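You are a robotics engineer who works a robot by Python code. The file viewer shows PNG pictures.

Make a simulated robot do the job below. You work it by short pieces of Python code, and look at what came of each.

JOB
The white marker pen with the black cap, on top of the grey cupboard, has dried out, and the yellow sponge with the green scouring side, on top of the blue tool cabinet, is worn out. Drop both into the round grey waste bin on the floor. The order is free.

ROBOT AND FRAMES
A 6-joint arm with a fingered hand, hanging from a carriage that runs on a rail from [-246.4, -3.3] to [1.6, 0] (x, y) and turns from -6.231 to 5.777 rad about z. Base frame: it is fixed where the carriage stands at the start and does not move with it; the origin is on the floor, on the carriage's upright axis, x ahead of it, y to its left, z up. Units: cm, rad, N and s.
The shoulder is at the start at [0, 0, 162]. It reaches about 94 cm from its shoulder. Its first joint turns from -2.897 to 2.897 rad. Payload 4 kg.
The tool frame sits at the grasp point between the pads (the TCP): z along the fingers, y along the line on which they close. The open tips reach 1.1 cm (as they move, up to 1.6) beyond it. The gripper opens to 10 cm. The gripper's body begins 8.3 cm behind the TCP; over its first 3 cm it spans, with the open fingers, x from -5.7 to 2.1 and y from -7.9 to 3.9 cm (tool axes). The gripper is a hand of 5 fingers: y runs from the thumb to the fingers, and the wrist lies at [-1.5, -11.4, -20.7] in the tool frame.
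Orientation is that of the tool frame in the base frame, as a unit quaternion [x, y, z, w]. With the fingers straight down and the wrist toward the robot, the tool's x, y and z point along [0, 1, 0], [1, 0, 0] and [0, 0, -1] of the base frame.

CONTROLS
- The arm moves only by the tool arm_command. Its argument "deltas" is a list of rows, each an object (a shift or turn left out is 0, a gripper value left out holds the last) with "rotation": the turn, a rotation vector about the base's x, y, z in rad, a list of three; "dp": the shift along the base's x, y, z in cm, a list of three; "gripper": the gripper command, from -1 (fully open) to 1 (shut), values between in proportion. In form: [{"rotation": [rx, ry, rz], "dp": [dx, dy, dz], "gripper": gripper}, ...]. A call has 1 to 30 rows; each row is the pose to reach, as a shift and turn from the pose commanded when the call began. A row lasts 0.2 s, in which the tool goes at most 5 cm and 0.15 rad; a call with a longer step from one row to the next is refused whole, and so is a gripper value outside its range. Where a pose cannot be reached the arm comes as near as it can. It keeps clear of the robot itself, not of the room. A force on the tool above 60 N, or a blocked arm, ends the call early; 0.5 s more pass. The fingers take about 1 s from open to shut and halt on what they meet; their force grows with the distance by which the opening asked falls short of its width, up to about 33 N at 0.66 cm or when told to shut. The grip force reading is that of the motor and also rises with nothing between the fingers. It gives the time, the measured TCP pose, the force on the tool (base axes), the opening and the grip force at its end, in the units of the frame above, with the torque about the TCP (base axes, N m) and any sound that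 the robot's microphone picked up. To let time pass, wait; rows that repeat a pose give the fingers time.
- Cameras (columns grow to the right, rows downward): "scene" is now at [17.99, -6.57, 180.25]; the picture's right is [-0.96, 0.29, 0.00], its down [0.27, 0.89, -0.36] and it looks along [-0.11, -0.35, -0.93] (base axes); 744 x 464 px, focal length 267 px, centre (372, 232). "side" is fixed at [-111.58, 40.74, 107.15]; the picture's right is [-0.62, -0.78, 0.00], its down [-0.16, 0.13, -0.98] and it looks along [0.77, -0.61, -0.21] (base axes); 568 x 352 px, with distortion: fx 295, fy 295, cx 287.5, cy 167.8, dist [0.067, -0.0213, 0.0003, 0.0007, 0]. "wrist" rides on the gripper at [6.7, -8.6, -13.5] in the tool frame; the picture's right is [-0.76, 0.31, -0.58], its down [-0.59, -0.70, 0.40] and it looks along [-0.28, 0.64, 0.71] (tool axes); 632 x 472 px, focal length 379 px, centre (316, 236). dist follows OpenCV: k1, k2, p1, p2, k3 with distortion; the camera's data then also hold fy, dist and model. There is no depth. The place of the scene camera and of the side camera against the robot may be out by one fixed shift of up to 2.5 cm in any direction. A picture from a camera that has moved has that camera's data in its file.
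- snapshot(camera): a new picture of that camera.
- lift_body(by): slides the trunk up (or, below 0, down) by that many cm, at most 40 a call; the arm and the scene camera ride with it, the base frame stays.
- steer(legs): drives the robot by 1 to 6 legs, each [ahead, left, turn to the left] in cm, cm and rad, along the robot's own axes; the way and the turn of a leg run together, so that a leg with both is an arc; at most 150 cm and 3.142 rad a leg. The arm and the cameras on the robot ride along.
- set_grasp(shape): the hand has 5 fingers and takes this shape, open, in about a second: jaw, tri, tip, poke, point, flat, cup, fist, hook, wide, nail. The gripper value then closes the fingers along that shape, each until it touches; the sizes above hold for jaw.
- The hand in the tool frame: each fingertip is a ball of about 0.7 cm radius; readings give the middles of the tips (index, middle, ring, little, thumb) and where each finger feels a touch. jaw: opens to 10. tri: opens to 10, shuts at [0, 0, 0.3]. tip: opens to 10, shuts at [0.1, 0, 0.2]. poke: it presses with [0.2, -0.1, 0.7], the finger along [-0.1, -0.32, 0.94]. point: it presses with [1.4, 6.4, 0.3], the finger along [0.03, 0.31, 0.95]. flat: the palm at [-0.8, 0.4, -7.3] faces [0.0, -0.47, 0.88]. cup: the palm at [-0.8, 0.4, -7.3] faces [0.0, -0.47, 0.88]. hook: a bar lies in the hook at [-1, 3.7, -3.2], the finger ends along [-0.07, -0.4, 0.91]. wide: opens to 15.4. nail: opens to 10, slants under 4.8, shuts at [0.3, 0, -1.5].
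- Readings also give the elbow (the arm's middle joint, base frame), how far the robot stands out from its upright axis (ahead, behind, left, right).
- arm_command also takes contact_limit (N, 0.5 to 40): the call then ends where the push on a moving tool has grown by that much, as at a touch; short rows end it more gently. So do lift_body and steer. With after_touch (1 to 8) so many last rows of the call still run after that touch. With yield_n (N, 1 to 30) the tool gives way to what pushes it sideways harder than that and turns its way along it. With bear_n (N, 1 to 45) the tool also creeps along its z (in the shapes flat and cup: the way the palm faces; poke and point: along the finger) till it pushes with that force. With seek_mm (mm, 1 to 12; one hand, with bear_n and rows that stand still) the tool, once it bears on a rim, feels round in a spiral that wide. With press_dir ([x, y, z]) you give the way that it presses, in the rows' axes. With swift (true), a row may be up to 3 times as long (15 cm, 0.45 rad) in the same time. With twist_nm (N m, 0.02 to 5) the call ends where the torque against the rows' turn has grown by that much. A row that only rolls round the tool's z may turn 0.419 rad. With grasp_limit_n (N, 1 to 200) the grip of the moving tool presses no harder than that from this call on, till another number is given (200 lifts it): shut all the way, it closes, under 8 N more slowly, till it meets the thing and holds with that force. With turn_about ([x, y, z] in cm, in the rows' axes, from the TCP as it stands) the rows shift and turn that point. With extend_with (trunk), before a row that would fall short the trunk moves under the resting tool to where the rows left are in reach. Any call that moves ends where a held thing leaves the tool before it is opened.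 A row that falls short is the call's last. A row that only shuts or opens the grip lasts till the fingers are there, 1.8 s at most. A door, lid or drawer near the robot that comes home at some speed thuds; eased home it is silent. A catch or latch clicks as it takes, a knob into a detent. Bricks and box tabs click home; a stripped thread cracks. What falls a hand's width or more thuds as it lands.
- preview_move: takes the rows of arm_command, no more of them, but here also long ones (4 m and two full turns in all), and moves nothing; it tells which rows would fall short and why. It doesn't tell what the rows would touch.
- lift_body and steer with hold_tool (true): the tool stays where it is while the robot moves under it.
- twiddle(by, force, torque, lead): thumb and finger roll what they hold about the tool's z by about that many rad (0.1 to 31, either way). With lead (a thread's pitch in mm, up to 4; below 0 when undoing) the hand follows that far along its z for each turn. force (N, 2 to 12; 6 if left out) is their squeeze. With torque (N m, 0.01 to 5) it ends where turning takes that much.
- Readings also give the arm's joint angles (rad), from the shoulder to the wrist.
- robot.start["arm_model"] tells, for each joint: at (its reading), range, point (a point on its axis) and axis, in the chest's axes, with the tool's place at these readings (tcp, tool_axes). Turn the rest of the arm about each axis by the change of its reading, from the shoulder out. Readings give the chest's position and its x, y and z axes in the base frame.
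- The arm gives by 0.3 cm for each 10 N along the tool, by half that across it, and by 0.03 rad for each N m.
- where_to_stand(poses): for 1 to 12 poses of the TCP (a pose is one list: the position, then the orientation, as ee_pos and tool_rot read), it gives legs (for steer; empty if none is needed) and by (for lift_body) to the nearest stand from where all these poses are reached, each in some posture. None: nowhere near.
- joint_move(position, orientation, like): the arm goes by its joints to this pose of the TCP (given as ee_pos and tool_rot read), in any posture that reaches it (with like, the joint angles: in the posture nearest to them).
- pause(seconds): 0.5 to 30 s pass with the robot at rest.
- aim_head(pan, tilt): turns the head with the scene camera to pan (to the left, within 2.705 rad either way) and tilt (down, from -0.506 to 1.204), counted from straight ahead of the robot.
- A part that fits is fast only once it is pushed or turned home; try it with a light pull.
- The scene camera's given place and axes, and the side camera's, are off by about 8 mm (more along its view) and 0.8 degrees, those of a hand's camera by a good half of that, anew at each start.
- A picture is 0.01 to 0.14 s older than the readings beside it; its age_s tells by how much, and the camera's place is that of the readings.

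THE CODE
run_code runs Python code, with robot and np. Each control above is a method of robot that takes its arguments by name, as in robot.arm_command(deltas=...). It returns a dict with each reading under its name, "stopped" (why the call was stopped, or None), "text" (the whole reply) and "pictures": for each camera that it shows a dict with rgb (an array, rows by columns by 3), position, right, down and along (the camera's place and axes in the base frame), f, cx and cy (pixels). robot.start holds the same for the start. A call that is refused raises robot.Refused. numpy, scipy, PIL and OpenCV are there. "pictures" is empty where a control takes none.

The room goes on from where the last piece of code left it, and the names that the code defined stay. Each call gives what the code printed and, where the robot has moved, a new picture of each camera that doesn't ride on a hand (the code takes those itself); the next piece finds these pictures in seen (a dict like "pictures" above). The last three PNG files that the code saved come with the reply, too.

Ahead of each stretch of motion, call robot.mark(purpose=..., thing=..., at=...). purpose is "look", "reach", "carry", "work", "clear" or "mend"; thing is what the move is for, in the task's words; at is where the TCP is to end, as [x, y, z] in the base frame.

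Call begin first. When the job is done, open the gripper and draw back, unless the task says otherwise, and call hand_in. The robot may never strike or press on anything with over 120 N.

Request:
begin()

```text
The code runs in /workdir/runs/start0.
time_s: 0.0
ee_pos: [-24.9, -35.15, 98.15]
tool_rot: [0.708, 0.707, 0.0, 0.0]
ft_force: [-0.4, -0.2, 0.3]
moment: [-0.01, 0.02, 0.02]
opening: 9.97
finger_force: 0.1
shape: jaw
fingertips: [[0.57, 5.51, -0.01], [-1.13, 5.7, 0.36], [-2.86, 5.7, -0.01], [-4.34, 5.33, -2.06], [0.01, -5.79, 0.22]]
joint angles: [-0.691, -1.161, 0.0, 0.635, 0.696, 0.93, 1.175]
elbow: [-24.99, -20.83, 143.88]
trunk travel left (down, up): [-57.3, 2.7]
robot x, y, heading: [-0.07, -0.11, 0.001]
stands out: [26.6, 43.2, 10.0, 41.8]
chest position: [-0.05, -0.02, 162.02]
chest axes: [[1.0, 0.0, 0.0], [0.0, 1.0, 0.0], [0.0, 0.0, 1.0]]
head pan, tilt: [-1.868, 1.201]
at 0 s; pictures: scene, side
```

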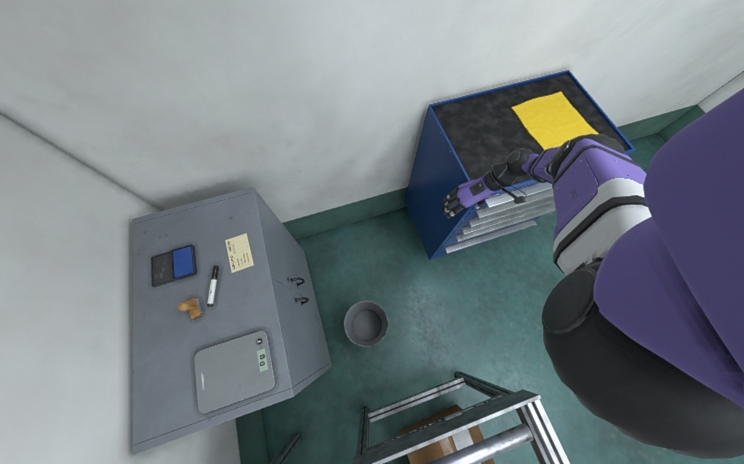

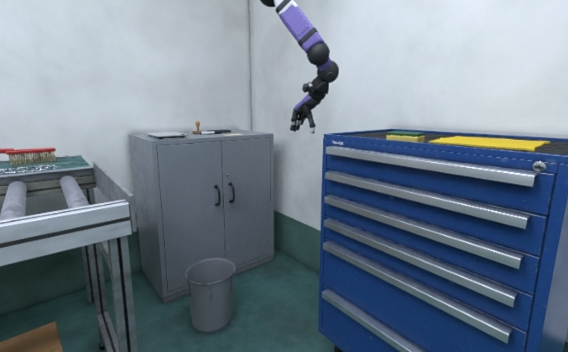

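```python
import numpy as np, json
from PIL import Image
s=robot.start
for k,v in s.items():
    if k not in('pictures','text'): print(k,v)
for c,p in s['pictures'].items():
    print(c,{k:v for k,v in p.items() if k!='rgb'})
P0=s['pictures']
im=Image.fromarray(P0['scene']['rgb'])
im.crop((110,170,410,464)).resize((1200,1176),Image.LANCZOS).save('a.png')
im=Image.fromarray(P0['side']['rgb'])
im.resize((568*3,352*3),Image.LANCZOS).save('b.png')
r=robot.snapshot(camera='wrist')
print({k:v for k,v in r['pictures']['wrist'].items() if k!='rgb'})
W0=r['pictures']['wrist']
Image.fromarray(W0['rgb']).save('c.png')
```

```text
stopped None
time_s 0.0
ee_pos [-24.9, -35.15, 98.15]
tool_rot [0.708, 0.707, 0.0, 0.0]
ft_force [-0.4, -0.2, 0.3]
moment [-0.01, 0.02, 0.02]
opening 9.97
finger_force 0.1
shape jaw
fingertips [[0.57, 5.51, -0.01], [-1.13, 5.7, 0.36], [-2.86, 5.7, -0.01], [-4.34, 5.33, -2.06], [0.01, -5.79, 0.22]]
joint angles [-0.691, -1.161, 0.0, 0.635, 0.696, 0.93, 1.175]
elbow [-24.99, -20.83, 143.88]
trunk travel left (down, up) [-57.3, 2.7]
robot x, y, heading [-0.07, -0.11, 0.001]
stands out [26.6, 43.2, 10.0, 41.8]
chest position [-0.05, -0.02, 162.02]
chest axes [[1.0, 0.0, 0.0], [0.0, 1.0, 0.0], [0.0, 0.0, 1.0]]
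head pan, tilt [-1.868, 1.201]
arm_model {'at': [-0.6915, -1.15995, 0.0, 0.6346, 0.69691, 0.92991, 1.17513], 'range': [[-2.86234, 2.86234], [-1.15192, 2.16421], [0.0, 0.0], [0.03491, 2.56563], [-1.46608, 1.46608], [-2.00713, 2.00713], [-3.00197, 3.00197]], 'point': [[0.0, 0.0, 10.28], [0.0, 0.0, 0.0], [-7.86, -6.51, -4.44], [-25.06, -20.75, -18.26], [-37.2, -30.8, -37.98], [-36.32, -36.58, -43.16], [-32.11, -36.58, -48.75]], 'axis': [[0.0, 0.0, -1.0], [0.6377, -0.7703, 0.0], [0.0, 0.0, 0.0], [0.6377, -0.7703, 0.0], [-0.6664, -0.5517, 0.5015], [0.737, -0.3854, 0.5553], [0.6018, 0.0, -0.7987]], 'slides': [False, False, False, False, False, False, False], 'tcp': [-24.9, -35.08, -63.86], 'tool_axes': [[0.0, 1.0, 0.0], [1.0, 0.0, -0.0001], [-0.0001, 0.0, -1.0]]}
scene {'position': array([ 17.99,  -6.57, 180.25]), 'right': array([-0.9563,  0.2924,  0.    ]), 'down': array([ 0.2725,  0.8913, -0.3624]), 'along': array([-0.106 , -0.3465, -0.932 ]), 'f': 267.3, 'cx': 372.0, 'cy': 232.0, 'age_s': 0.128}
wrist {'position': array([-33.6 , -28.39, 111.6 ]), 'right': array([ 0.3078, -0.7571,  0.5762]), 'down': array([-0.7027, -0.5892, -0.3988]), 'along': array([ 0.6414, -0.2822, -0.7134]), 'f': 379.3, 'cx': 316.0, 'cy': 236.0, 'age_s': 0.103}
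side {'position': array([-111.58,   40.74,  107.15]), 'right': array([-0.6202, -0.7845,  0.    ]), 'down': array([-0.1636,  0.1293, -0.978 ]), 'along': array([ 0.7672, -0.6065, -0.2085]), 'f': 295.0, 'cx': 287.5, 'cy': 167.8, 'fy': 295.0, 'dist': array([ 0.067 , -0.0213,  0.0003,  0.0007,  0.    ]), 'model': 'radial', 'age_s': 0.136}
{'position': array([-33.6 , -28.39, 111.6 ]), 'right': array([ 0.3078, -0.7571,  0.5762]), 'down': array([-0.7027, -0.5892, -0.3988]), 'along': array([ 0.6414, -0.2822, -0.7134]), 'f': 379.3, 'cx': 316.0, 'cy': 236.0, 'age_s': 0.103}
at 0 s; pictures: a.png, b.png, c.png
```

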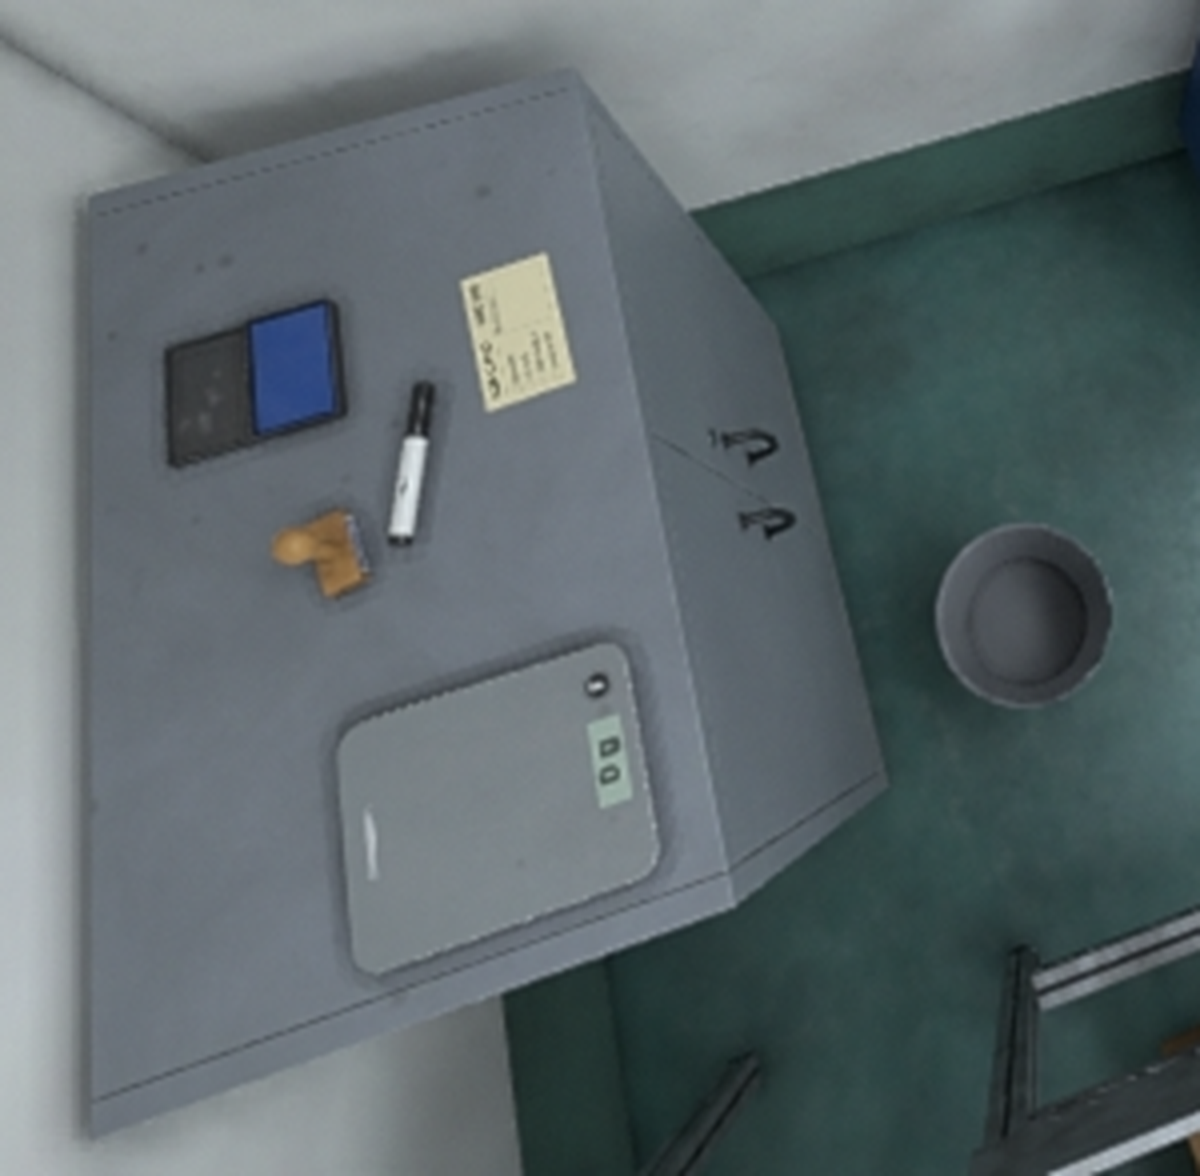

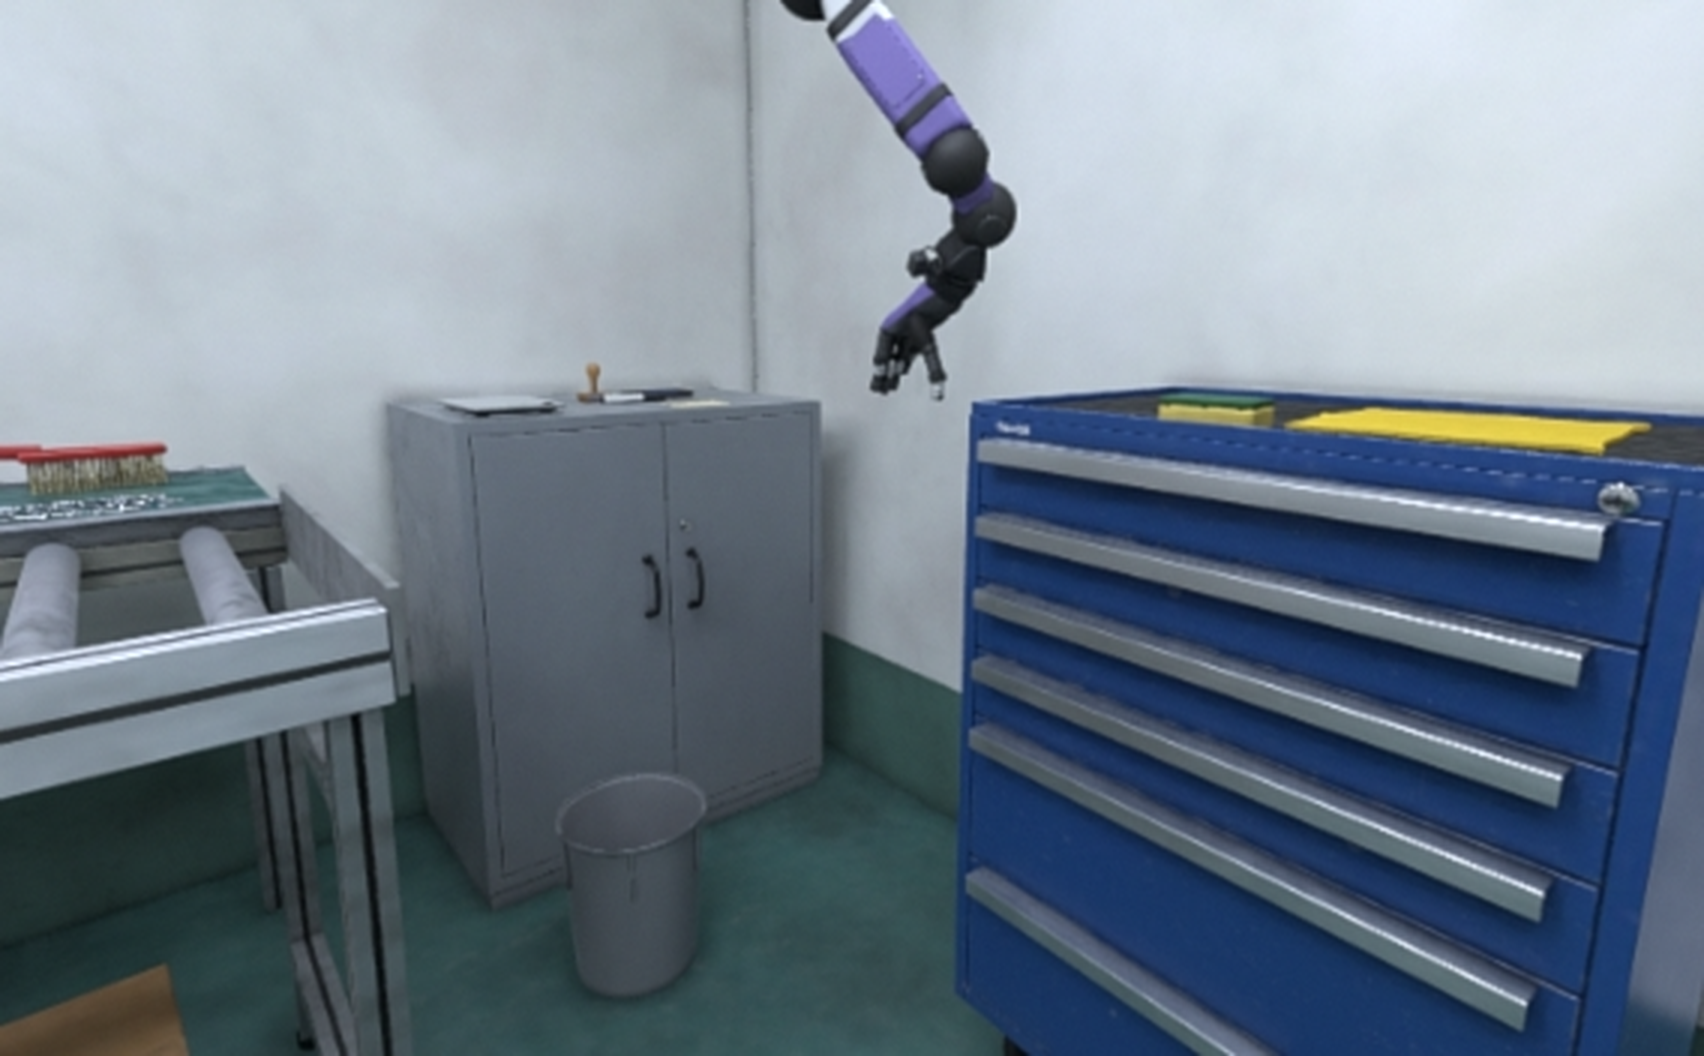

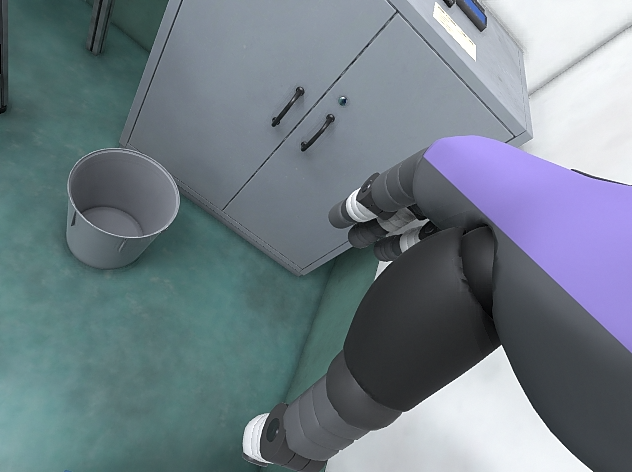

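```python
import cv2
from scipy.spatial.transform import Rotation as R
np.set_printoptions(precision=2,suppress=True)
def ray(c,u,v):
    x=(u-c['cx'])/c['f']; y=(v-c['cy'])/c.get('fy',c['f'])
    if 'dist' in c:
        K=np.array([[c['f'],0,c['cx']],[0,c.get('fy',c['f']),c['cy']],[0,0,1]])
        x,y=cv2.undistortPoints(np.array([[[u,v]]],float),K,np.array(c['dist']))[0,0]
    d=np.array(c['along'])+x*np.array(c['right'])+y*np.array(c['down'])
    return np.array(c['position'],float),d/np.linalg.norm(d)
def onz(c,u,v,z):
    o,d=ray(c,u,v); return o+d*(z-o[2])/d[2]
def tri(*obs):
    A=np.zeros((3,3));b=np.zeros(3);rs=[ray(*o) for o in obs]
    for o,d in rs:
        M=np.eye(3)-np.outer(d,d);A+=M;b+=M@o
    p=np.linalg.solve(A,b)
    return p,np.array([np.linalg.norm(np.cross(p-o,d)) for o,d in rs])
def proj(c,p):
    q=np.array(p,float)-np.array(c['position']);z=q@c['along'];x=q@c['right']/z;y=q@c['down']/z
    if 'dist' in c:
        k1,k2,p1,p2,k3=c['dist'];r2=x*x+y*y;f=1+k1*r2+k2*r2*r2+k3*r2**3
        x,y=x*f+2*p1*x*y+p2*(r2+2*x*x),y*f+p1*(r2+2*y*y)+2*p2*x*y
    return np.array([c['cx']+c['f']*x,c['cy']+c.get('fy',c['f'])*y])
def crop(c,box,k,name):
    im=Image.fromarray(c['rgb']).crop(box); im=im.resize((im.width*k,im.height*k),Image.LANCZOS); im.save(name)
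S=P0['scene'];D=P0['side']
a=lambda x,y:(S,110+x/4-.5,170+y/4-.5)
b=lambda x,y:(D,x/3-.5,y/3-.5)
print('cup front corner +y',tri(a(733,905),b(467,423)))
print('cup front corner -y',tri(a(575,68),b(820,402),(W0,532,138)))
print('cup back corner +y',tri(a(90,1138),b(388,403)))
print('cup bottom +y',tri(a(888,785),b(492,908),(W0,119,142)))
print('cup bottom -y',tri(a(778,325),b(822,778),(W0,301,277)))
print('stamp knob',tri(a(292,546),b(592,370)))
print('pen butt',tri(a(400,541),b(597,398)))
print('pen cap',tri(a(424,383),b(662,396)))
print('bin rim centre',tri(a(1024,615),b(632,813),(W0,124,192)))
print('blue top corner',tri((S,430,105),b(1172,387)))
print('blue top corner front',tri((S,476,188),b(974,402)))
print('cloth',tri((S,512,107),b(1355,407)))
crop(S,(400,50,660,270),5,'a.png')
crop(D,(310,110,568,180),6,'b.png')
crop(D,(120,105,290,155),8,'c.png')
```

```text
cup front corner +y (array([44.77,  1.53, 89.7 ]), array([0.78, 0.78]))
cup front corner -y (array([ 46.69, -72.78,  88.8 ]), array([0.17, 0.55, 0.67]))
cup back corner +y (array([90.18,  3.25, 89.41]), array([0.16, 0.16]))
cup bottom +y (array([46.47,  2.84, -0.11]), array([0.48, 0.31, 0.19]))
cup bottom -y (array([ 47.92, -74.13,  -2.09]), array([0.67, 1.34, 0.81]))
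stamp knob (array([ 70.96, -31.43,  95.92]), array([0.24, 0.24]))
pen butt (array([ 66.02, -30.52,  90.54]), array([0.6, 0.6]))
pen cap (array([ 62.95, -43.36,  90.56]), array([0.57, 0.57]))
bin rim centre (array([ 18.94, -13.3 ,  24.84]), array([0.77, 0.63, 1.11]))
blue top corner (array([-30.98, -84.72,  96.09]), array([0.1, 0.1]))
blue top corner front (array([-31.1 , -41.97,  96.88]), array([1., 1.]))
cloth (array([-62.79, -73.72,  96.12]), array([0.18, 0.18]))
at 0 s; pictures: a.png, b.png, c.png
```

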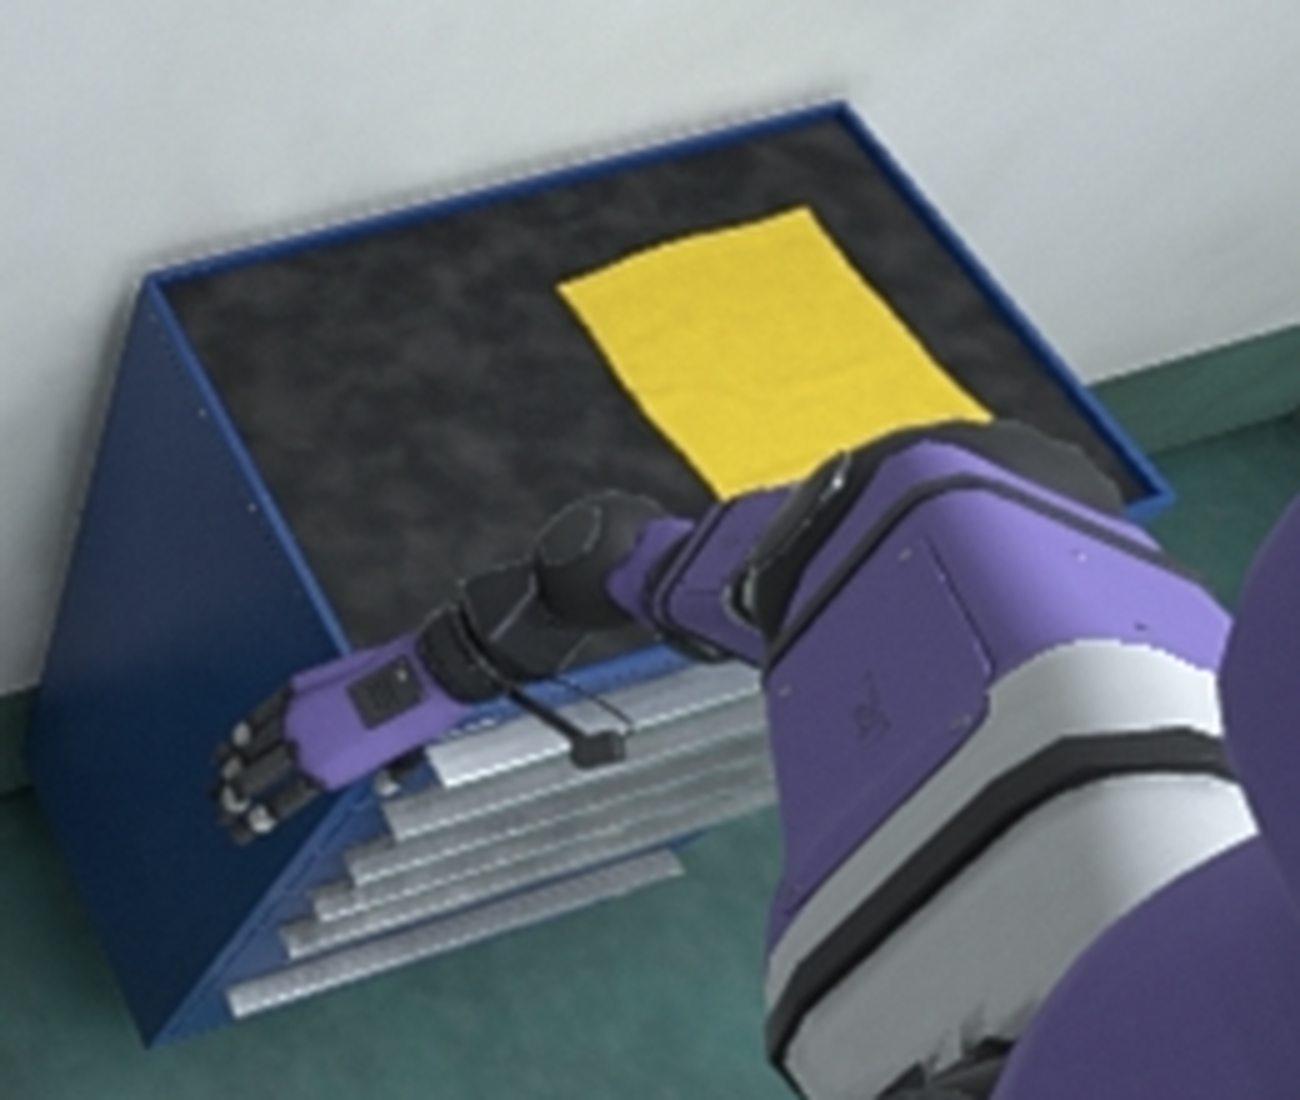

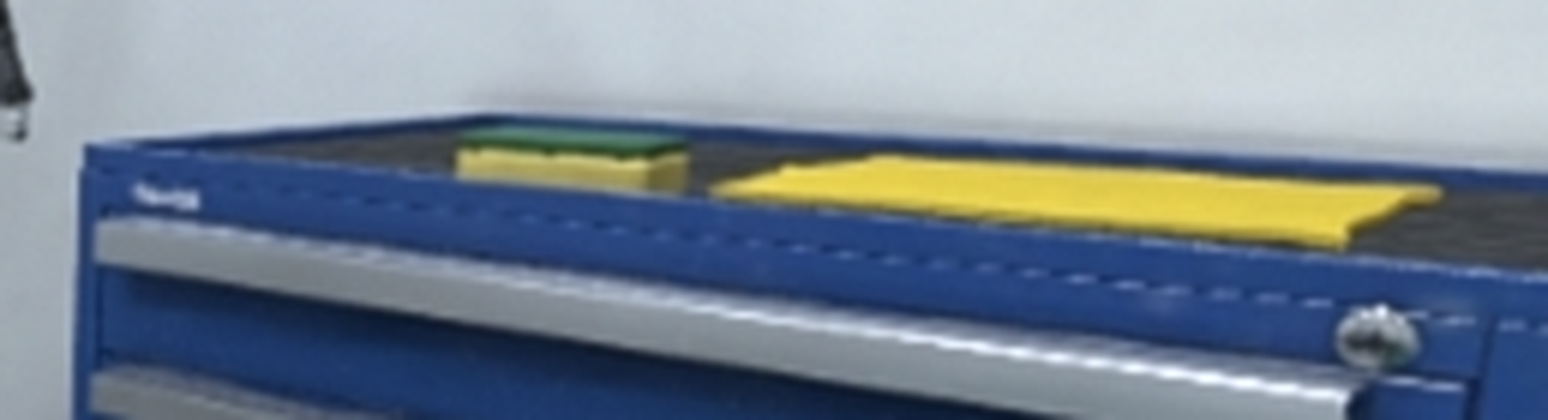

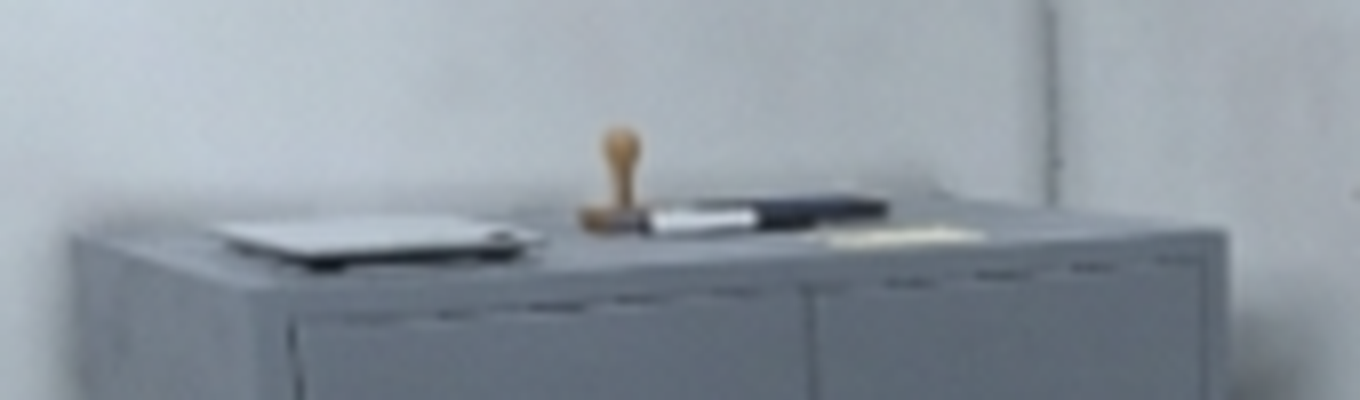

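```python
from scipy.optimize import least_squares
M=s['arm_model'];q0=np.array(M['at']);rng=np.array(M['range']);pts=np.array(M['point'],float);axs=np.array(M['axis'],float)
act=[0,1,3,4,5,6]
def fk(q,chest=(0,0,162.02),head=0.):
    Rm=np.eye(3);t=np.zeros(3);J=[]
    for i in range(7):
        J.append(Rm@pts[i]+t)
        if i==2: continue
        Ri=R.from_rotvec(axs[i]/np.linalg.norm(axs[i])*(q[i]-q0[i])).as_matrix()
        t=t+Rm@(pts[i]-Ri@pts[i]);Rm=Rm@Ri
    H=R.from_rotvec([0,0,head]).as_matrix();c=np.array(chest)
    return H@(Rm@np.array(M['tcp'])+t)+c, H@Rm@np.array(M['tool_axes']).T, np.array(J)@H.T+c
def ik(p,Rt,qi,chest=(0,0,162.02),head=0.):
    def f(x):
        q=np.zeros(7);q[act]=x;pp,RR,_=fk(q,chest,head)
        return np.r_[pp-p,30*R.from_matrix(RR@Rt.T).as_rotvec()]
    lo,hi=rng[act,0]-0.01,rng[act,1]
    r=least_squares(f,np.clip(np.array(qi)[act],lo+1e-3,hi-1e-3),bounds=(lo,hi))
    q=np.zeros(7);q[act]=r.x
    return q,np.linalg.norm(r.fun)
def Rdown(az,tilt=0.):
    # tool y along azimuth az, z down; tilt>0 leans the fingers toward +y(tool)
    y=np.array([np.cos(az),np.sin(az),0]);z=np.array([0,0,-1.]);x=np.cross(y,z)
    return np.c_[x,y,z]@R.from_rotvec([-tilt,0,0]).as_matrix()
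print(Rdown(0,0.3))
pb=onz(*a(400,545),90.2);pc=onz(*a(424,381),90.2);print(pb,pc,np.linalg.norm(pb-pc))
ax=(pb-pc)/np.linalg.norm(pb-pc);az=np.arctan2(ax[1],ax[0])-np.pi/2;print('az',az)
pen=(pb+pc)/2
for nm,uv in dict(st1=(345,508),st2=(372,572),st3=(335,598),pad1=(330,298),pad2=(347,415),pad3=(172,468),card1=(460,282),card2=(488,411),card3=(577,380),sc1=(620,642),sc2=(338,730)).items(): print(nm,onz(*a(*uv),90.5))
for zc in (162,155,150,145,140,135,130):
    for dz in (0,10):
        q,e=ik(pen+[0,0,dz],Rdown(az),[-2.5,-1,0,.4,0,.5,0],(0,0,zc));print(zc,dz,q,round(e,2))
for tz in (89.8,):
    print(robot.where_to_stand(poses=[[*(pen[:2]),z,*R.from_matrix(Rdown(az)).as_quat()] for z in (90,100)])['text'])
print('conv corner',tri((S,537,396),b(380,603)))
print('conv leg',tri((S,458,374),b(380,1056)))
```

```text
[[ 0.    0.96  0.3 ]
 [ 1.    0.    0.  ]
 [ 0.    0.3  -0.96]]
[ 66.03 -30.86  90.2 ] [ 62.93 -44.24  90.2 ] 13.740094773482102
az -0.22754661494548256
st1 [ 69.96 -35.11  90.5 ]
st2 [ 68.2  -29.28  90.5 ]
st3 [ 71.18 -28.11  90.5 ]
pad1 [ 70.06 -54.21  90.5 ]
pad2 [ 69.3  -43.02  90.5 ]
pad3 [ 83.56 -42.7   90.5 ]
card1 [ 58.91 -52.37  90.5 ]
card2 [ 57.81 -39.86  90.5 ]
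card3 [ 50.19 -40.36  90.5 ]
sc1 [ 49.89 -18.14  90.5 ]
sc2 [ 71.54 -18.14  90.5 ]
162 0 [-2.54 -0.98  0.    0.22  0.16  0.06  2.86] 11.35
162 10 [-2.53 -1.09  0.    0.22  0.2   0.19  2.88] 5.71
155 0 [-2.53 -1.05  0.    0.22  0.18  0.15  2.87] 7.3
155 10 [-2.52 -1.16  0.    0.19  0.23  0.33  2.9 ] 2.44
150 0 [-2.52 -1.11  0.    0.22  0.21  0.23  2.88] 4.72
150 10 [-2.51 -1.16  0.    0.04  0.27  0.49  2.94] 0.72
145 0 [-2.52 -1.16  0.    0.19  0.23  0.33  2.9 ] 2.44
145 10 [-2.49 -1.16  0.    0.02  0.31  0.47  2.96] 4.0
140 0 [-2.51 -1.16  0.    0.04  0.27  0.49  2.94] 0.72
140 10 [-2.46 -1.16  0.    0.02  0.38  0.42  2.97] 8.58
135 0 [-2.49 -1.16  0.    0.02  0.31  0.47  2.96] 4.0
135 10 [-2.43 -1.16  0.    0.02  0.46  0.37  2.99] 13.08
130 0 [-2.46 -1.16  0.    0.02  0.38  0.42  2.97] 8.58
130 10 [-2.39 -1.16  0.    0.02  0.55  0.31  3.  ] 17.47
legs: []
by: -40.0
conv corner (array([-26.83,  26.59,  82.27]), array([0.81, 0.81]))
conv leg (array([-17.15,  26.44,  30.5 ]), array([3.6, 3.6]))
at 0 s; pictures: scene, side
```

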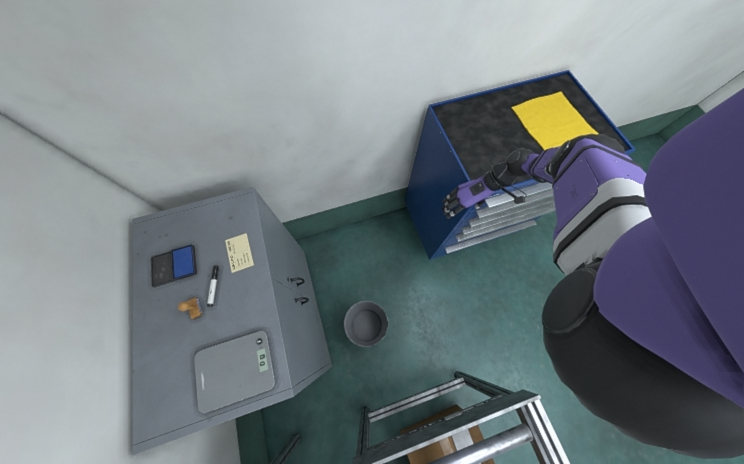

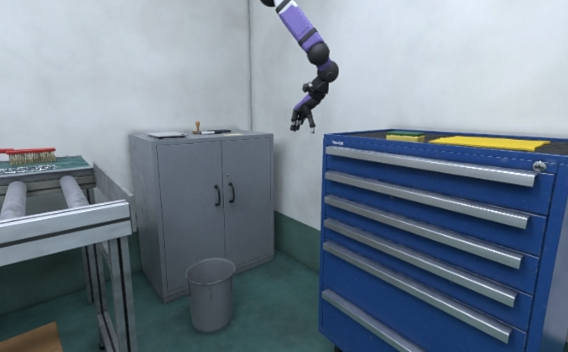

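```python
rs=np.random.RandomState(0)
def allik(p,Rt,chest,head=0.,n=40):
    out=[]
    for i in range(n):
        qi=rng[:,0]+rs.rand(7)*(rng[:,1]-rng[:,0])
        q,e=ik(np.array(p,float),Rt,qi,chest,head)
        if e<0.05 and not any(np.abs(q-o).max()<0.05 for o in out): out.append(q)
    return out
for zc in (145,135,125,115):
    for q in allik(pen,Rdown(az),(0,0,zc),n=25): print('pen',zc,q,fk(q,(0,0,zc))[2][3])
for tl in (0.1,0.2,0.3):
  for zc in (150,145,140,135):
    for dz in (0,6):
        q,e=ik(pen+[0,0,dz],Rdown(az,tl),[-2.5,-1,0,.4,0,.5,2.8],(0,0,zc));print(tl,zc,dz,q,round(e,2))
for zc in (125,115,105):
    for q in allik([19,-13,35],Rdown(az),(0,0,zc),n=25): print('bin',zc,q,fk(q,(0,0,zc))[2][3])
sb=lambda x,y:(D,310+x/6-.5,110+y/6-.5)
for z in (98.3,98.8,99.3):
    print(z,[onz(*sb(*uv),z) for uv in ((459,137),(645,141),(690,137),(505,126))])
```

```text
pen 135 [ 0.65  0.95  0.    0.57 -0.39 -0.88 -0.03] [ 25.76 -19.54 116.38]
pen 125 [ 0.68  0.98  0.    0.82 -0.65 -1.12  0.23] [ 25.69 -20.58 107.44]
pen 115 [ 0.7   1.15  0.    0.81 -0.96 -1.23  0.55] [ 27.01 -22.85 103.16]
0.1 150 0 [-2.51 -1.09  0.    0.22  0.24  0.12  2.87] 4.0
0.1 150 6 [-2.5  -1.16  0.    0.21  0.28  0.23  2.89] 1.15
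0.1 145 0 [-2.5  -1.15  0.    0.22  0.27  0.21  2.89] 1.59
0.1 145 6 [-2.49 -1.14  0.    0.02  0.32  0.41  2.95] 0.57
0.1 140 0 [-2.49 -1.13  0.    0.02  0.31  0.39  2.94] 0.19
0.1 140 6 [-2.47 -1.16  0.    0.02  0.37  0.4   2.96] 3.98
0.1 135 0 [-2.47 -1.16  0.    0.02  0.36  0.41  2.96] 3.1
0.1 135 6 [-2.44 -1.16  0.    0.02  0.44  0.34  2.97] 8.4
0.2 150 0 [-2.49 -1.06  0.    0.22  0.28  0.02  2.86] 3.51
0.2 150 6 [-2.48 -1.14  0.    0.22  0.32  0.11  2.88] 0.5
0.2 145 0 [-2.48 -1.13  0.    0.22  0.31  0.1   2.88] 0.98
0.2 145 6 [-2.47 -1.12  0.    0.02  0.36  0.29  2.94] 1.35
0.2 140 0 [-2.47 -1.1   0.    0.02  0.35  0.28  2.93] 0.94
0.2 140 6 [-2.45 -1.16  0.    0.02  0.41  0.33  2.96] 3.54
0.2 135 0 [-2.45 -1.16  0.    0.02  0.4   0.34  2.96] 2.92
0.2 135 6 [-2.42 -1.16  0.    0.02  0.48  0.28  2.97] 7.44
0.3 150 0 [-2.48 -1.03  0.    0.21  0.32 -0.09  2.85] 3.28
0.3 150 6 [-2.46 -1.11  0.    0.22  0.36 -0.    2.86] 0.12
0.3 145 0 [-2.46 -1.09  0.    0.22  0.36 -0.02  2.86] 0.62
0.3 145 6 [-2.44 -1.08  0.    0.02  0.4   0.17  2.92] 1.87
0.3 140 0 [-2.45 -1.07  0.    0.02  0.4   0.15  2.92] 1.44
0.3 140 6 [-2.43 -1.16  0.    0.02  0.45  0.26  2.96] 3.82
0.3 135 0 [-2.43 -1.14  0.    0.02  0.44  0.24  2.95] 3.46
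0.3 135 6 [-2.4  -1.16  0.    0.02  0.52  0.21  2.96] 6.69
bin 115 [-1.76 -0.75  0.    1.18  0.72 -0.59  1.62] [  4.24 -22.14  85.27]
bin 115 [ 1.35 -0.32  0.    1.2  -0.65 -0.46 -0.7 ] [-1.82  8.03 78.61]
bin 105 [-1.7  -0.99  0.    1.67  0.86 -0.73  1.35] [  3.76 -28.62  81.36]
bin 105 [ 1.44 -0.48  0.    1.67 -0.85 -0.72 -0.48] [-1.85 13.67 70.34]
98.3 [array([-55.57, -44.2 ,  98.3 ]), array([-63.14, -49.23,  98.3 ]), array([-63.49, -53.07,  98.3 ]), array([-53.25, -52.14,  98.3 ])]
98.8 [array([-58.73, -39.4 ,  98.8 ]), array([-65.88, -44.14,  98.8 ]), array([-66.21, -47.77,  98.8 ]), array([-56.54, -46.9 ,  98.8 ])]
99.3 [array([-61.89, -34.6 ,  99.3 ]), array([-68.61, -39.06,  99.3 ]), array([-68.93, -42.47,  99.3 ]), array([-59.84, -41.65,  99.3 ])]
at 0 s; pictures: none, as the robot has not moved
```

```python
p_now=np.array(s['ee_pos']);R_now=R.from_quat(s['tool_rot']).as_matrix()
goal=np.array([61.,-36.,128.])
qg,e=ik(goal,Rdown(az),[.65,.95,0,.6,-.4,-.9,0]);print(qg,e)
def inplane(q):
    w=fk(q)[2][5];u=np.array([np.cos(-q[0]),np.sin(-q[0]),0]);return w@u,w[2]
r0,z0=inplane(q0);r1,z1=inplane(qg);print(r0,z0,r1,z1)
def solve(q1,r,z,Rt,qi):
    def f(x):
        q=np.array([q1,x[0],0,*x[1:]]);rr,zz=inplane(q)
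        return np.r_[rr-r,zz-z,30*R.from_matrix(fk(q)[1]@Rt.T).as_rotvec()]
    x=least_squares(f,np.array(qi)[[1,3,4,5,6]]).x
    return np.array([q1,x[0],0,*x[1:]])
ts=np.linspace(0,1,121);Q=[];q=q0.copy()
for t in ts:
    q=solve(q0[0]+(qg[0]-q0[0])*t,r0+(r1-r0)*t,z0+(z1-z0)*(t**2),Rdown(az*t),q);Q.append(q)
Q=np.array(Q);PP=np.array([fk(q)[0] for q in Q])
L=np.r_[0,np.cumsum(np.linalg.norm(np.diff(PP,axis=0),axis=1))];print('len',L[-1])
for i in range(0,121,8): print(PP[i],Q[i],fk(Q[i])[2][3])
```

```text
[ 0.72  0.89  0.    1.04 -0.93 -1.21  0.5 ] 7.923035214064561e-14
-51.3037674024673 118.86000000000001 60.261034773750936 148.69865263114352
len 126.76772498453897
[-24.9  -35.08  98.16] [-0.69 -1.16  0.    0.63  0.7   0.93  1.18] [-25.06 -20.75 143.76]
[-22.9  -26.17  98.29] [-0.6  -1.35  0.    1.19  0.45  0.65  0.8 ] [-29.21 -19.89 150.06]
[-19.16 -18.76  98.69] [-0.5  -1.4   0.    1.5   0.35  0.45  0.6 ] [-31.45 -17.34 151.91]
[-14.26 -12.53  99.35] [-0.41 -1.4   0.    1.73  0.28  0.26  0.44] [-32.96 -14.32 152.  ]
[ -8.46  -7.54 100.28] [-0.32 -1.36  0.    1.92  0.22  0.05  0.32] [-33.78 -11.04 150.65]
[ -1.96  -3.84 101.48] [-0.22 -1.28  0.    2.07  0.18 -0.16  0.21] [-33.69  -7.61 147.92]
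[  5.03  -1.49 102.94] [-0.13 -1.16  0.    2.19  0.14 -0.38  0.12] [-32.35  -4.17 143.9 ]
[ 12.3   -0.5  104.66] [-0.03 -1.    0.    2.26  0.1  -0.62  0.05] [-29.26  -1.   138.9 ]
[ 19.68  -0.82 106.65] [ 0.06 -0.81  0.    2.3   0.06 -0.85  0.01] [-24.14   1.44 133.61]
[ 27.   -2.3 108.9] [ 0.15 -0.58  0.    2.29 -0.02 -1.06  0.  ] [-17.14   2.65 128.99]
[ 34.22  -4.6  111.42] [ 0.25 -0.35  0.    2.23 -0.17 -1.23  0.09] [ -8.92   2.25 125.86]
[ 41.5   -7.16 114.21] [ 0.34 -0.1   0.    2.11 -0.49 -1.35  0.34] [  0.1   -0.04 124.71]
[ 48.7  -10.61 117.26] [ 0.44  0.2   0.    1.91 -1.01 -1.39  0.8 ] [  9.94  -4.63 126.36]
[ 54.32 -17.44 120.57] [ 0.53  0.45  0.    1.66 -1.18 -1.36  0.91] [ 16.82  -9.84 130.21]
[ 58.44 -26.12 124.15] [ 0.62  0.66  0.    1.39 -1.1  -1.3   0.75] [ 20.94 -15.06 135.06]
[ 61. -36. 128.] [ 0.72  0.89  0.    1.04 -0.93 -1.21  0.5 ] [ 23.54 -20.53 141.62]
at 0 s; pictures: none, as the robot has not moved
```

```python
from scipy.interpolate import CubicSpline,PchipInterpolator
goal=np.array([62.,-36.5,126.])
qg,e=ik(goal,Rdown(az),[.65,.95,0,.6,-.4,-.9,0]);r1,z1=inplane(qg);print(qg,e)
zs=CubicSpline([0,.08,.2,.5,.8,1],[z0,112.8,110.2,115.5,131,z1])
ts=np.linspace(0,1,121);Q=[];q=q0.copy()
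for t in ts:
    q=solve(q0[0]+(qg[0]-q0[0])*t,r0+(r1-r0)*t,float(zs(t)),Rdown(az*t),q);Q.append(q)
Q=np.array(Q);PP=np.array([fk(q)[0] for q in Q])
L=np.r_[0,np.cumsum(np.linalg.norm(np.diff(PP,axis=0),axis=1))];print('len',L[-1],Q[:,1].min())
for i in range(0,121,8): print(PP[i],Q[i])
def ease(n,k=3):
    w=np.ones(n)
    for i in range(k): w[i]=w[n-1-i]=(i+1.5)/(k+1.5)
    return np.cumsum(w)/w.sum()
def mkrows(ps,Rs,gs,p_cmd,R_cmd):
    rows=[]
    for p,Rt,g in zip(ps,Rs,gs):
        d={'dp':[float(x) for x in np.array(p)-p_cmd],'rotation':[float(x) for x in R.from_matrix(Rt@R_cmd.T).as_rotvec()]}
        if g is not None: d['gripper']=float(g)
        rows.append(d)
    return rows
u=ease(30,2);tt=np.interp(u*L[-1],L,ts)
ps=np.array([[np.interp(t,ts,PP[:,k]) for k in range(3)] for t in tt])
print(np.linalg.norm(np.diff(np.r_[[p_now],ps],axis=0),axis=1))
gs=[None]*18+list(np.linspace(-1,0.2,13)[1:])
rows1=mkrows(ps,[Rdown(az*t) for t in tt],gs,p_now,R_now)
print(robot.preview_move(deltas=rows1)['text'])
```

```text
[ 0.7   0.89  0.    0.98 -0.77 -1.17  0.34] 4.37990020335221e-14
len 131.51688437816068 -1.1623153379679974
[-24.9  -35.08  98.16] [-0.69 -1.16  0.    0.63  0.7   0.93  1.18]
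[-22.66 -26.38  92.8 ] [-0.6  -1.15  0.    0.91  0.49  0.74  0.85]
[-18.89 -18.9   90.27] [-0.51 -1.14  0.    1.13  0.37  0.55  0.64]
[-13.96 -12.62  89.5 ] [-0.41 -1.13  0.    1.34  0.29  0.37  0.48]
[-8.1  -7.58 89.61] [-0.32 -1.09  0.    1.51  0.23  0.18  0.35]
[-1.54 -3.84 90.38] [-0.23 -1.03  0.    1.66  0.18 -0.01  0.24]
[ 5.51 -1.45 91.75] [-0.14 -0.94  0.    1.78  0.14 -0.2   0.15]
[12.86 -0.42 93.66] [-0.04 -0.83  0.    1.87  0.1  -0.39  0.08]
[20.32 -0.74 96.06] [ 0.05 -0.69  0.    1.93  0.05 -0.59  0.03]
[27.71 -2.36 98.92] [ 0.14 -0.53  0.    1.95 -0.01 -0.78 -0.  ]
[ 34.88  -5.15 102.24] [ 0.24 -0.34  0.    1.94 -0.09 -0.95  0.  ]
[ 41.75  -8.97 106.03] [ 0.33 -0.14  0.    1.88 -0.21 -1.1   0.06]
[ 48.27 -13.68 110.3 ] [ 0.42  0.09  0.    1.77 -0.41 -1.2   0.19]
[ 54.2  -19.54 115.05] [ 0.51  0.34  0.    1.59 -0.64 -1.25  0.36]
[ 58.93 -27.16 120.28] [ 0.61  0.6   0.    1.34 -0.78 -1.24  0.43]
[ 62.  -36.5 126. ] [ 0.7   0.89  0.    0.98 -0.77 -1.17  0.34]
[2.04 3.32 4.65 4.64 4.64 4.65 4.65 4.65 4.65 4.65 4.65 4.65 4.65 4.65
 4.65 4.65 4.65 4.65 4.65 4.65 4.65 4.65 4.65 4.65 4.65 4.65 4.65 4.65
 3.32 1.99]
would fall short: row 15, 16, 17, 18, 19, 20, 21, 22, 23, 24, 25, 26, 27, 28, 29, 30 (row 15: the arm can't take that pose from this posture; short by 3.4 cm and 0.0 rad; another posture of the arm reaches the last pose; with extend_with the robot looks for a place from which the rows are in reach)
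fingertips at the last pose, as now bent (base frame): [[67.5, -37.1, 126.0], [67.3, -38.8, 125.6], [66.9, -40.4, 126.0], [66.2, -41.8, 128.1], [56.3, -35.1, 125.7]]
at 0 s; pictures: scene, side
```

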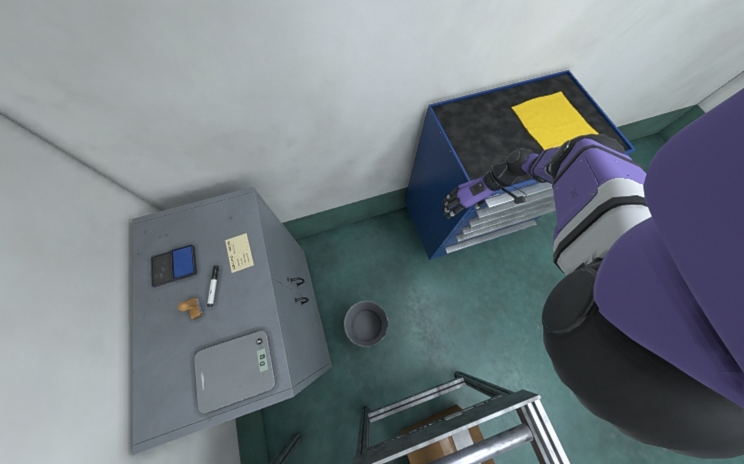

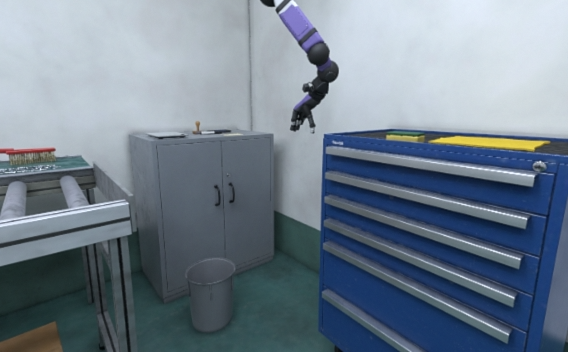

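```python
def jac(q):
    p,Rm,_=fk(q);J=[]
    for i in act:
        d=q.copy();d[i]+=1e-5;p2,R2,_=fk(d)
        J.append(np.r_[(p2-p)/30,R.from_matrix(R2@Rm.T).as_rotvec()]/1e-5)
    return np.array(J).T
dets=np.array([np.linalg.det(jac(q)) for q in Q]);i=np.where(np.diff(np.sign(dets)))[0];print(i,ts[i],PP[i],Q[i])
def build(q1c,n=30,yawc=None):
    tc=ts[i[0]]
    yawc=-q1c if yawc is None else yawc
    f1=PchipInterpolator([0,tc-.07,tc+.07,1],[q0[0],q1c-0.02,q1c+0.02,qg[0]])
    fy=PchipInterpolator([0,tc-.07,tc+.07,1],[0,yawc,yawc,az])
    Q2=[];q=q0.copy()
    for t in ts:
        q=solve(float(f1(t)),r0+(r1-r0)*t,float(zs(t)),Rdown(float(fy(t))),q);Q2.append(q)
    Q2=np.array(Q2);P2=np.array([fk(q)[0] for q in Q2])
    L=np.r_[0,np.cumsum(np.linalg.norm(np.diff(P2,axis=0),axis=1))]
    tt=np.interp(ease(n,2)*L[-1],L,ts)
    ps=np.array([[np.interp(t,ts,P2[:,k]) for k in range(3)] for t in tt])
    return ps,[Rdown(float(fy(t))) for t in tt],Q2,L[-1]
for q1c in (0.,0.1,-0.1,0.2):
    ps,Rs,Q2,LL=build(q1c)
    print(q1c,LL,Q2[i[0]],Q2[:,1].min(),np.linalg.norm(np.diff(ps,axis=0),axis=1).max(),ps[13:17])
    print(robot.preview_move(deltas=mkrows(ps,Rs,gs,p_now,R_now))['text'][:400])
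```

```text
[60] [0.5] [[16.59 -0.41 94.8 ]] [[ 0.   -0.77  0.    1.9   0.07 -0.49  0.05]]
0.0 141.88902413768062 [-0.   -0.77  0.    1.9  -0.   -0.49  0.  ] -1.16539806291639 5.015969340677134 [[15.57  1.5  94.51]
 [20.33  1.47 96.08]
 [25.03  1.33 97.82]
 [29.66  0.91 99.71]]
every row is in reach
fingertips at the last pose, as now bent (base frame): [[67.5, -37.1, 126.0], [67.3, -38.8, 125.6], [66.9, -40.4, 126.0], [66.2, -41.8, 128.1], [56.3, -35.1, 125.7]]
0.1 139.99452797746108 [ 0.1  -0.77  0.    1.9  -0.   -0.49 -0.  ] -1.1653974846774418 4.948987809437208 [[13.66  0.12 93.91]
 [18.36 -0.34 95.39]
 [23.   -0.89 97.04]
 [27.55 -1.6  98.84]]
would fall short: row 15 (row 15: the arm can't take that pose from this posture; short by 1.7 cm and 0.0 rad; another posture of the arm reaches the last pose; with extend_with the robot looks for a place from which the rows are in reach)
fingertips at the last pose, as now bent (base frame): [[67.5, -37.1, 126.0], [67.3, -38.8, 125.6], [66.9, -40.4, 126.0], [66.2, -41.8, 128.1], [56.3, -35.1, 12
-0.1 144.22242747899546 [-0.1  -0.77  0.    1.9   0.   -0.49  0.  ] -1.1653988167212141 5.098414499554561 [[ 17.39   3.25  95.17]
 [ 22.19   3.66  96.84]
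 [ 26.94   3.87  98.68]
 [ 31.63   3.65 100.66]]
every row is in reach
fingertips at the last pose, as now bent (base frame): [[67.5, -37.1, 126.0], [67.3, -38.8, 125.6], [66.9, -40.4, 126.0], [66.2, -41.8, 128.1], [56.3, -35.1, 125.7]]
0.2 138.59780909062837 [ 0.2  -0.77  0.    1.9  -0.   -0.49 -0.  ] -1.165397027066467 4.8996229740254815 [[11.77 -0.9  93.37]
 [16.38 -1.79 94.77]
 [20.92 -2.75 96.34]
 [25.39 -3.82 98.06]]
would fall short: row 16, 17, 18, 19, 20, 21, 22, 23, 24, 25, 26, 27, 28, 29, 30 (row 16: the arm can't take that pose from this posture; short by 4.8 cm and 0.0 rad; another posture of the arm reaches the last pose; with extend_with the robot looks for a place from which the rows are in reach)
fingertips at the last pose, as now bent (base frame): [[67.5, -37.1, 126.0], [67.3, -38.8, 125.6], [66.
at 0 s; pictures: scene, side
```

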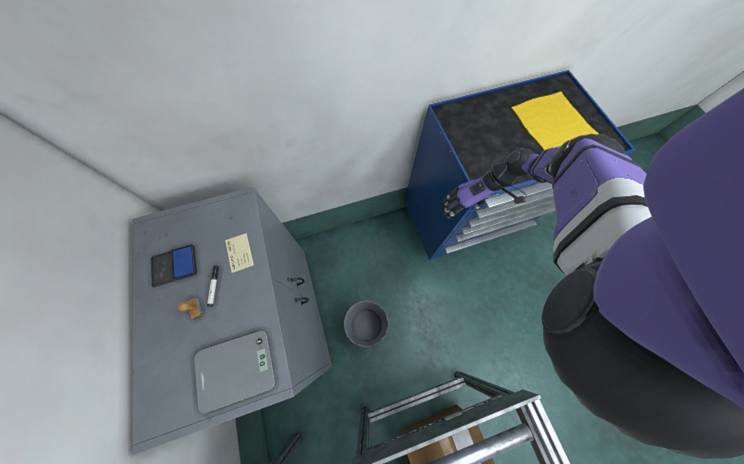

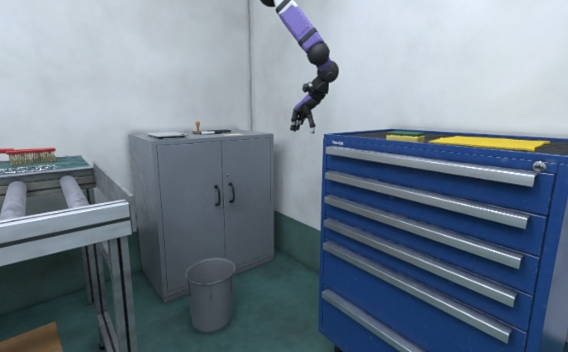

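```python
goal=np.array([61.5,-35.5,125.5])
qg,e=ik(goal,Rdown(az),qg);r1,z1=inplane(qg)
zs=CubicSpline([0,.08,.2,.5,.8,1],[z0,112.8,110.2,115.5,131,z1])
ps,Rs,Q2,LL=build(0.0)
ps=ps+np.outer(np.linspace(1,0,30)**3,p_now-fk(q0)[0])
print(LL,np.linalg.norm(np.diff(np.r_[[p_now],ps],axis=0),axis=1).max());print(ps)
bump=np.clip(1.6-np.abs(np.arange(30)-13.5)/6,0,1)
for dy in (-0.9,-0.6,-0.3,-0.15,0,0.15,0.3,0.6,0.9):
    t=robot.preview_move(deltas=mkrows(ps+np.outer(bump,[0,dy,0]),Rs,gs,p_now,R_now))['text']
    print(dy,t.split('\n')[0][:170])
```

```text
140.4488244908363 4.966321782251687
[[-25.12 -33.3   97.13]
 [-25.27 -30.13  95.53]
 [-24.99 -25.59  93.53]
 [-24.08 -20.99  91.9 ]
 [-22.46 -16.46  90.68]
 [-20.07 -12.18  89.91]
 [-16.96  -8.33  89.54]
 [-13.21  -5.09  89.46]
 [ -8.95  -2.55  89.66]
 [ -4.36  -0.72  90.12]
 [  0.4    0.46  90.85]
 [  5.22   1.11  91.82]
 [ 10.03   1.4   93.02]
 [ 14.8    1.48  94.42]
 [ 19.51   1.47  95.99]
 [ 24.16   1.35  97.73]
 [ 28.73   0.97  99.61]
 [ 33.2    0.21 101.63]
 [ 37.53  -0.99 103.74]
 [ 41.67  -2.62 105.94]
 [ 45.58  -4.69 108.2 ]
 [ 49.21  -7.18 110.49]
 [ 52.5  -10.09 112.79]
 [ 55.36 -13.45 115.05]
 [ 57.69 -17.25 117.25]
 [ 59.44 -21.38 119.36]
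 [ 60.64 -25.74 121.39]
 [ 61.32 -30.26 123.35]
 [ 61.5  -33.53 124.7 ]
 [ 61.5  -35.5  125.5 ]]
-0.9 would fall short: row 17, 18, 19, 20, 21, 22, 23, 24, 25, 26, 27, 28, 29, 30 (row 17: joint 2 at its end (1 is at the shoulder); short by 1.4 cm and 0.017 rad; another po
-0.6 would fall short: row 17, 18, 19, 20, 21, 22, 23, 24, 25, 26, 27, 28, 29, 30 (row 17: joint 2 at its end (1 is at the shoulder); short by 1.5 cm and 0.017 rad; another po
-0.3 would fall short: row 15, 16, 17, 18, 19, 20, 21, 22, 23, 24, 25, 26, 27, 28, 29, 30 (row 15: the arm can't take that pose from this posture; short by 3.3 cm and 0.0 rad;
-0.15 would fall short: row 15, 16, 17, 18, 19, 20, 21, 22, 23, 24, 25, 26, 27, 28, 29, 30 (row 15: the arm can't take that pose from this posture; short by 3.2 cm and 0.0 rad;
0 every row is in reach
0.15 every row is in reach
0.3 every row is in reach
0.6 would fall short: row 15, 17, 18, 19, 20, 21, 22, 23, 24, 25, 26, 27, 28, 29, 30 (row 15: the arm can't take that pose from this posture; short by 3.2 cm and 0.0 rad; ano
0.9 would fall short: row 17, 18, 19, 20, 21, 22, 23, 24, 25, 26, 27, 28, 29, 30 (row 17: joint 2 at its end (1 is at the shoulder); short by 1.2 cm and 0.0 rad; another post
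at 0 s; pictures: scene, side
```

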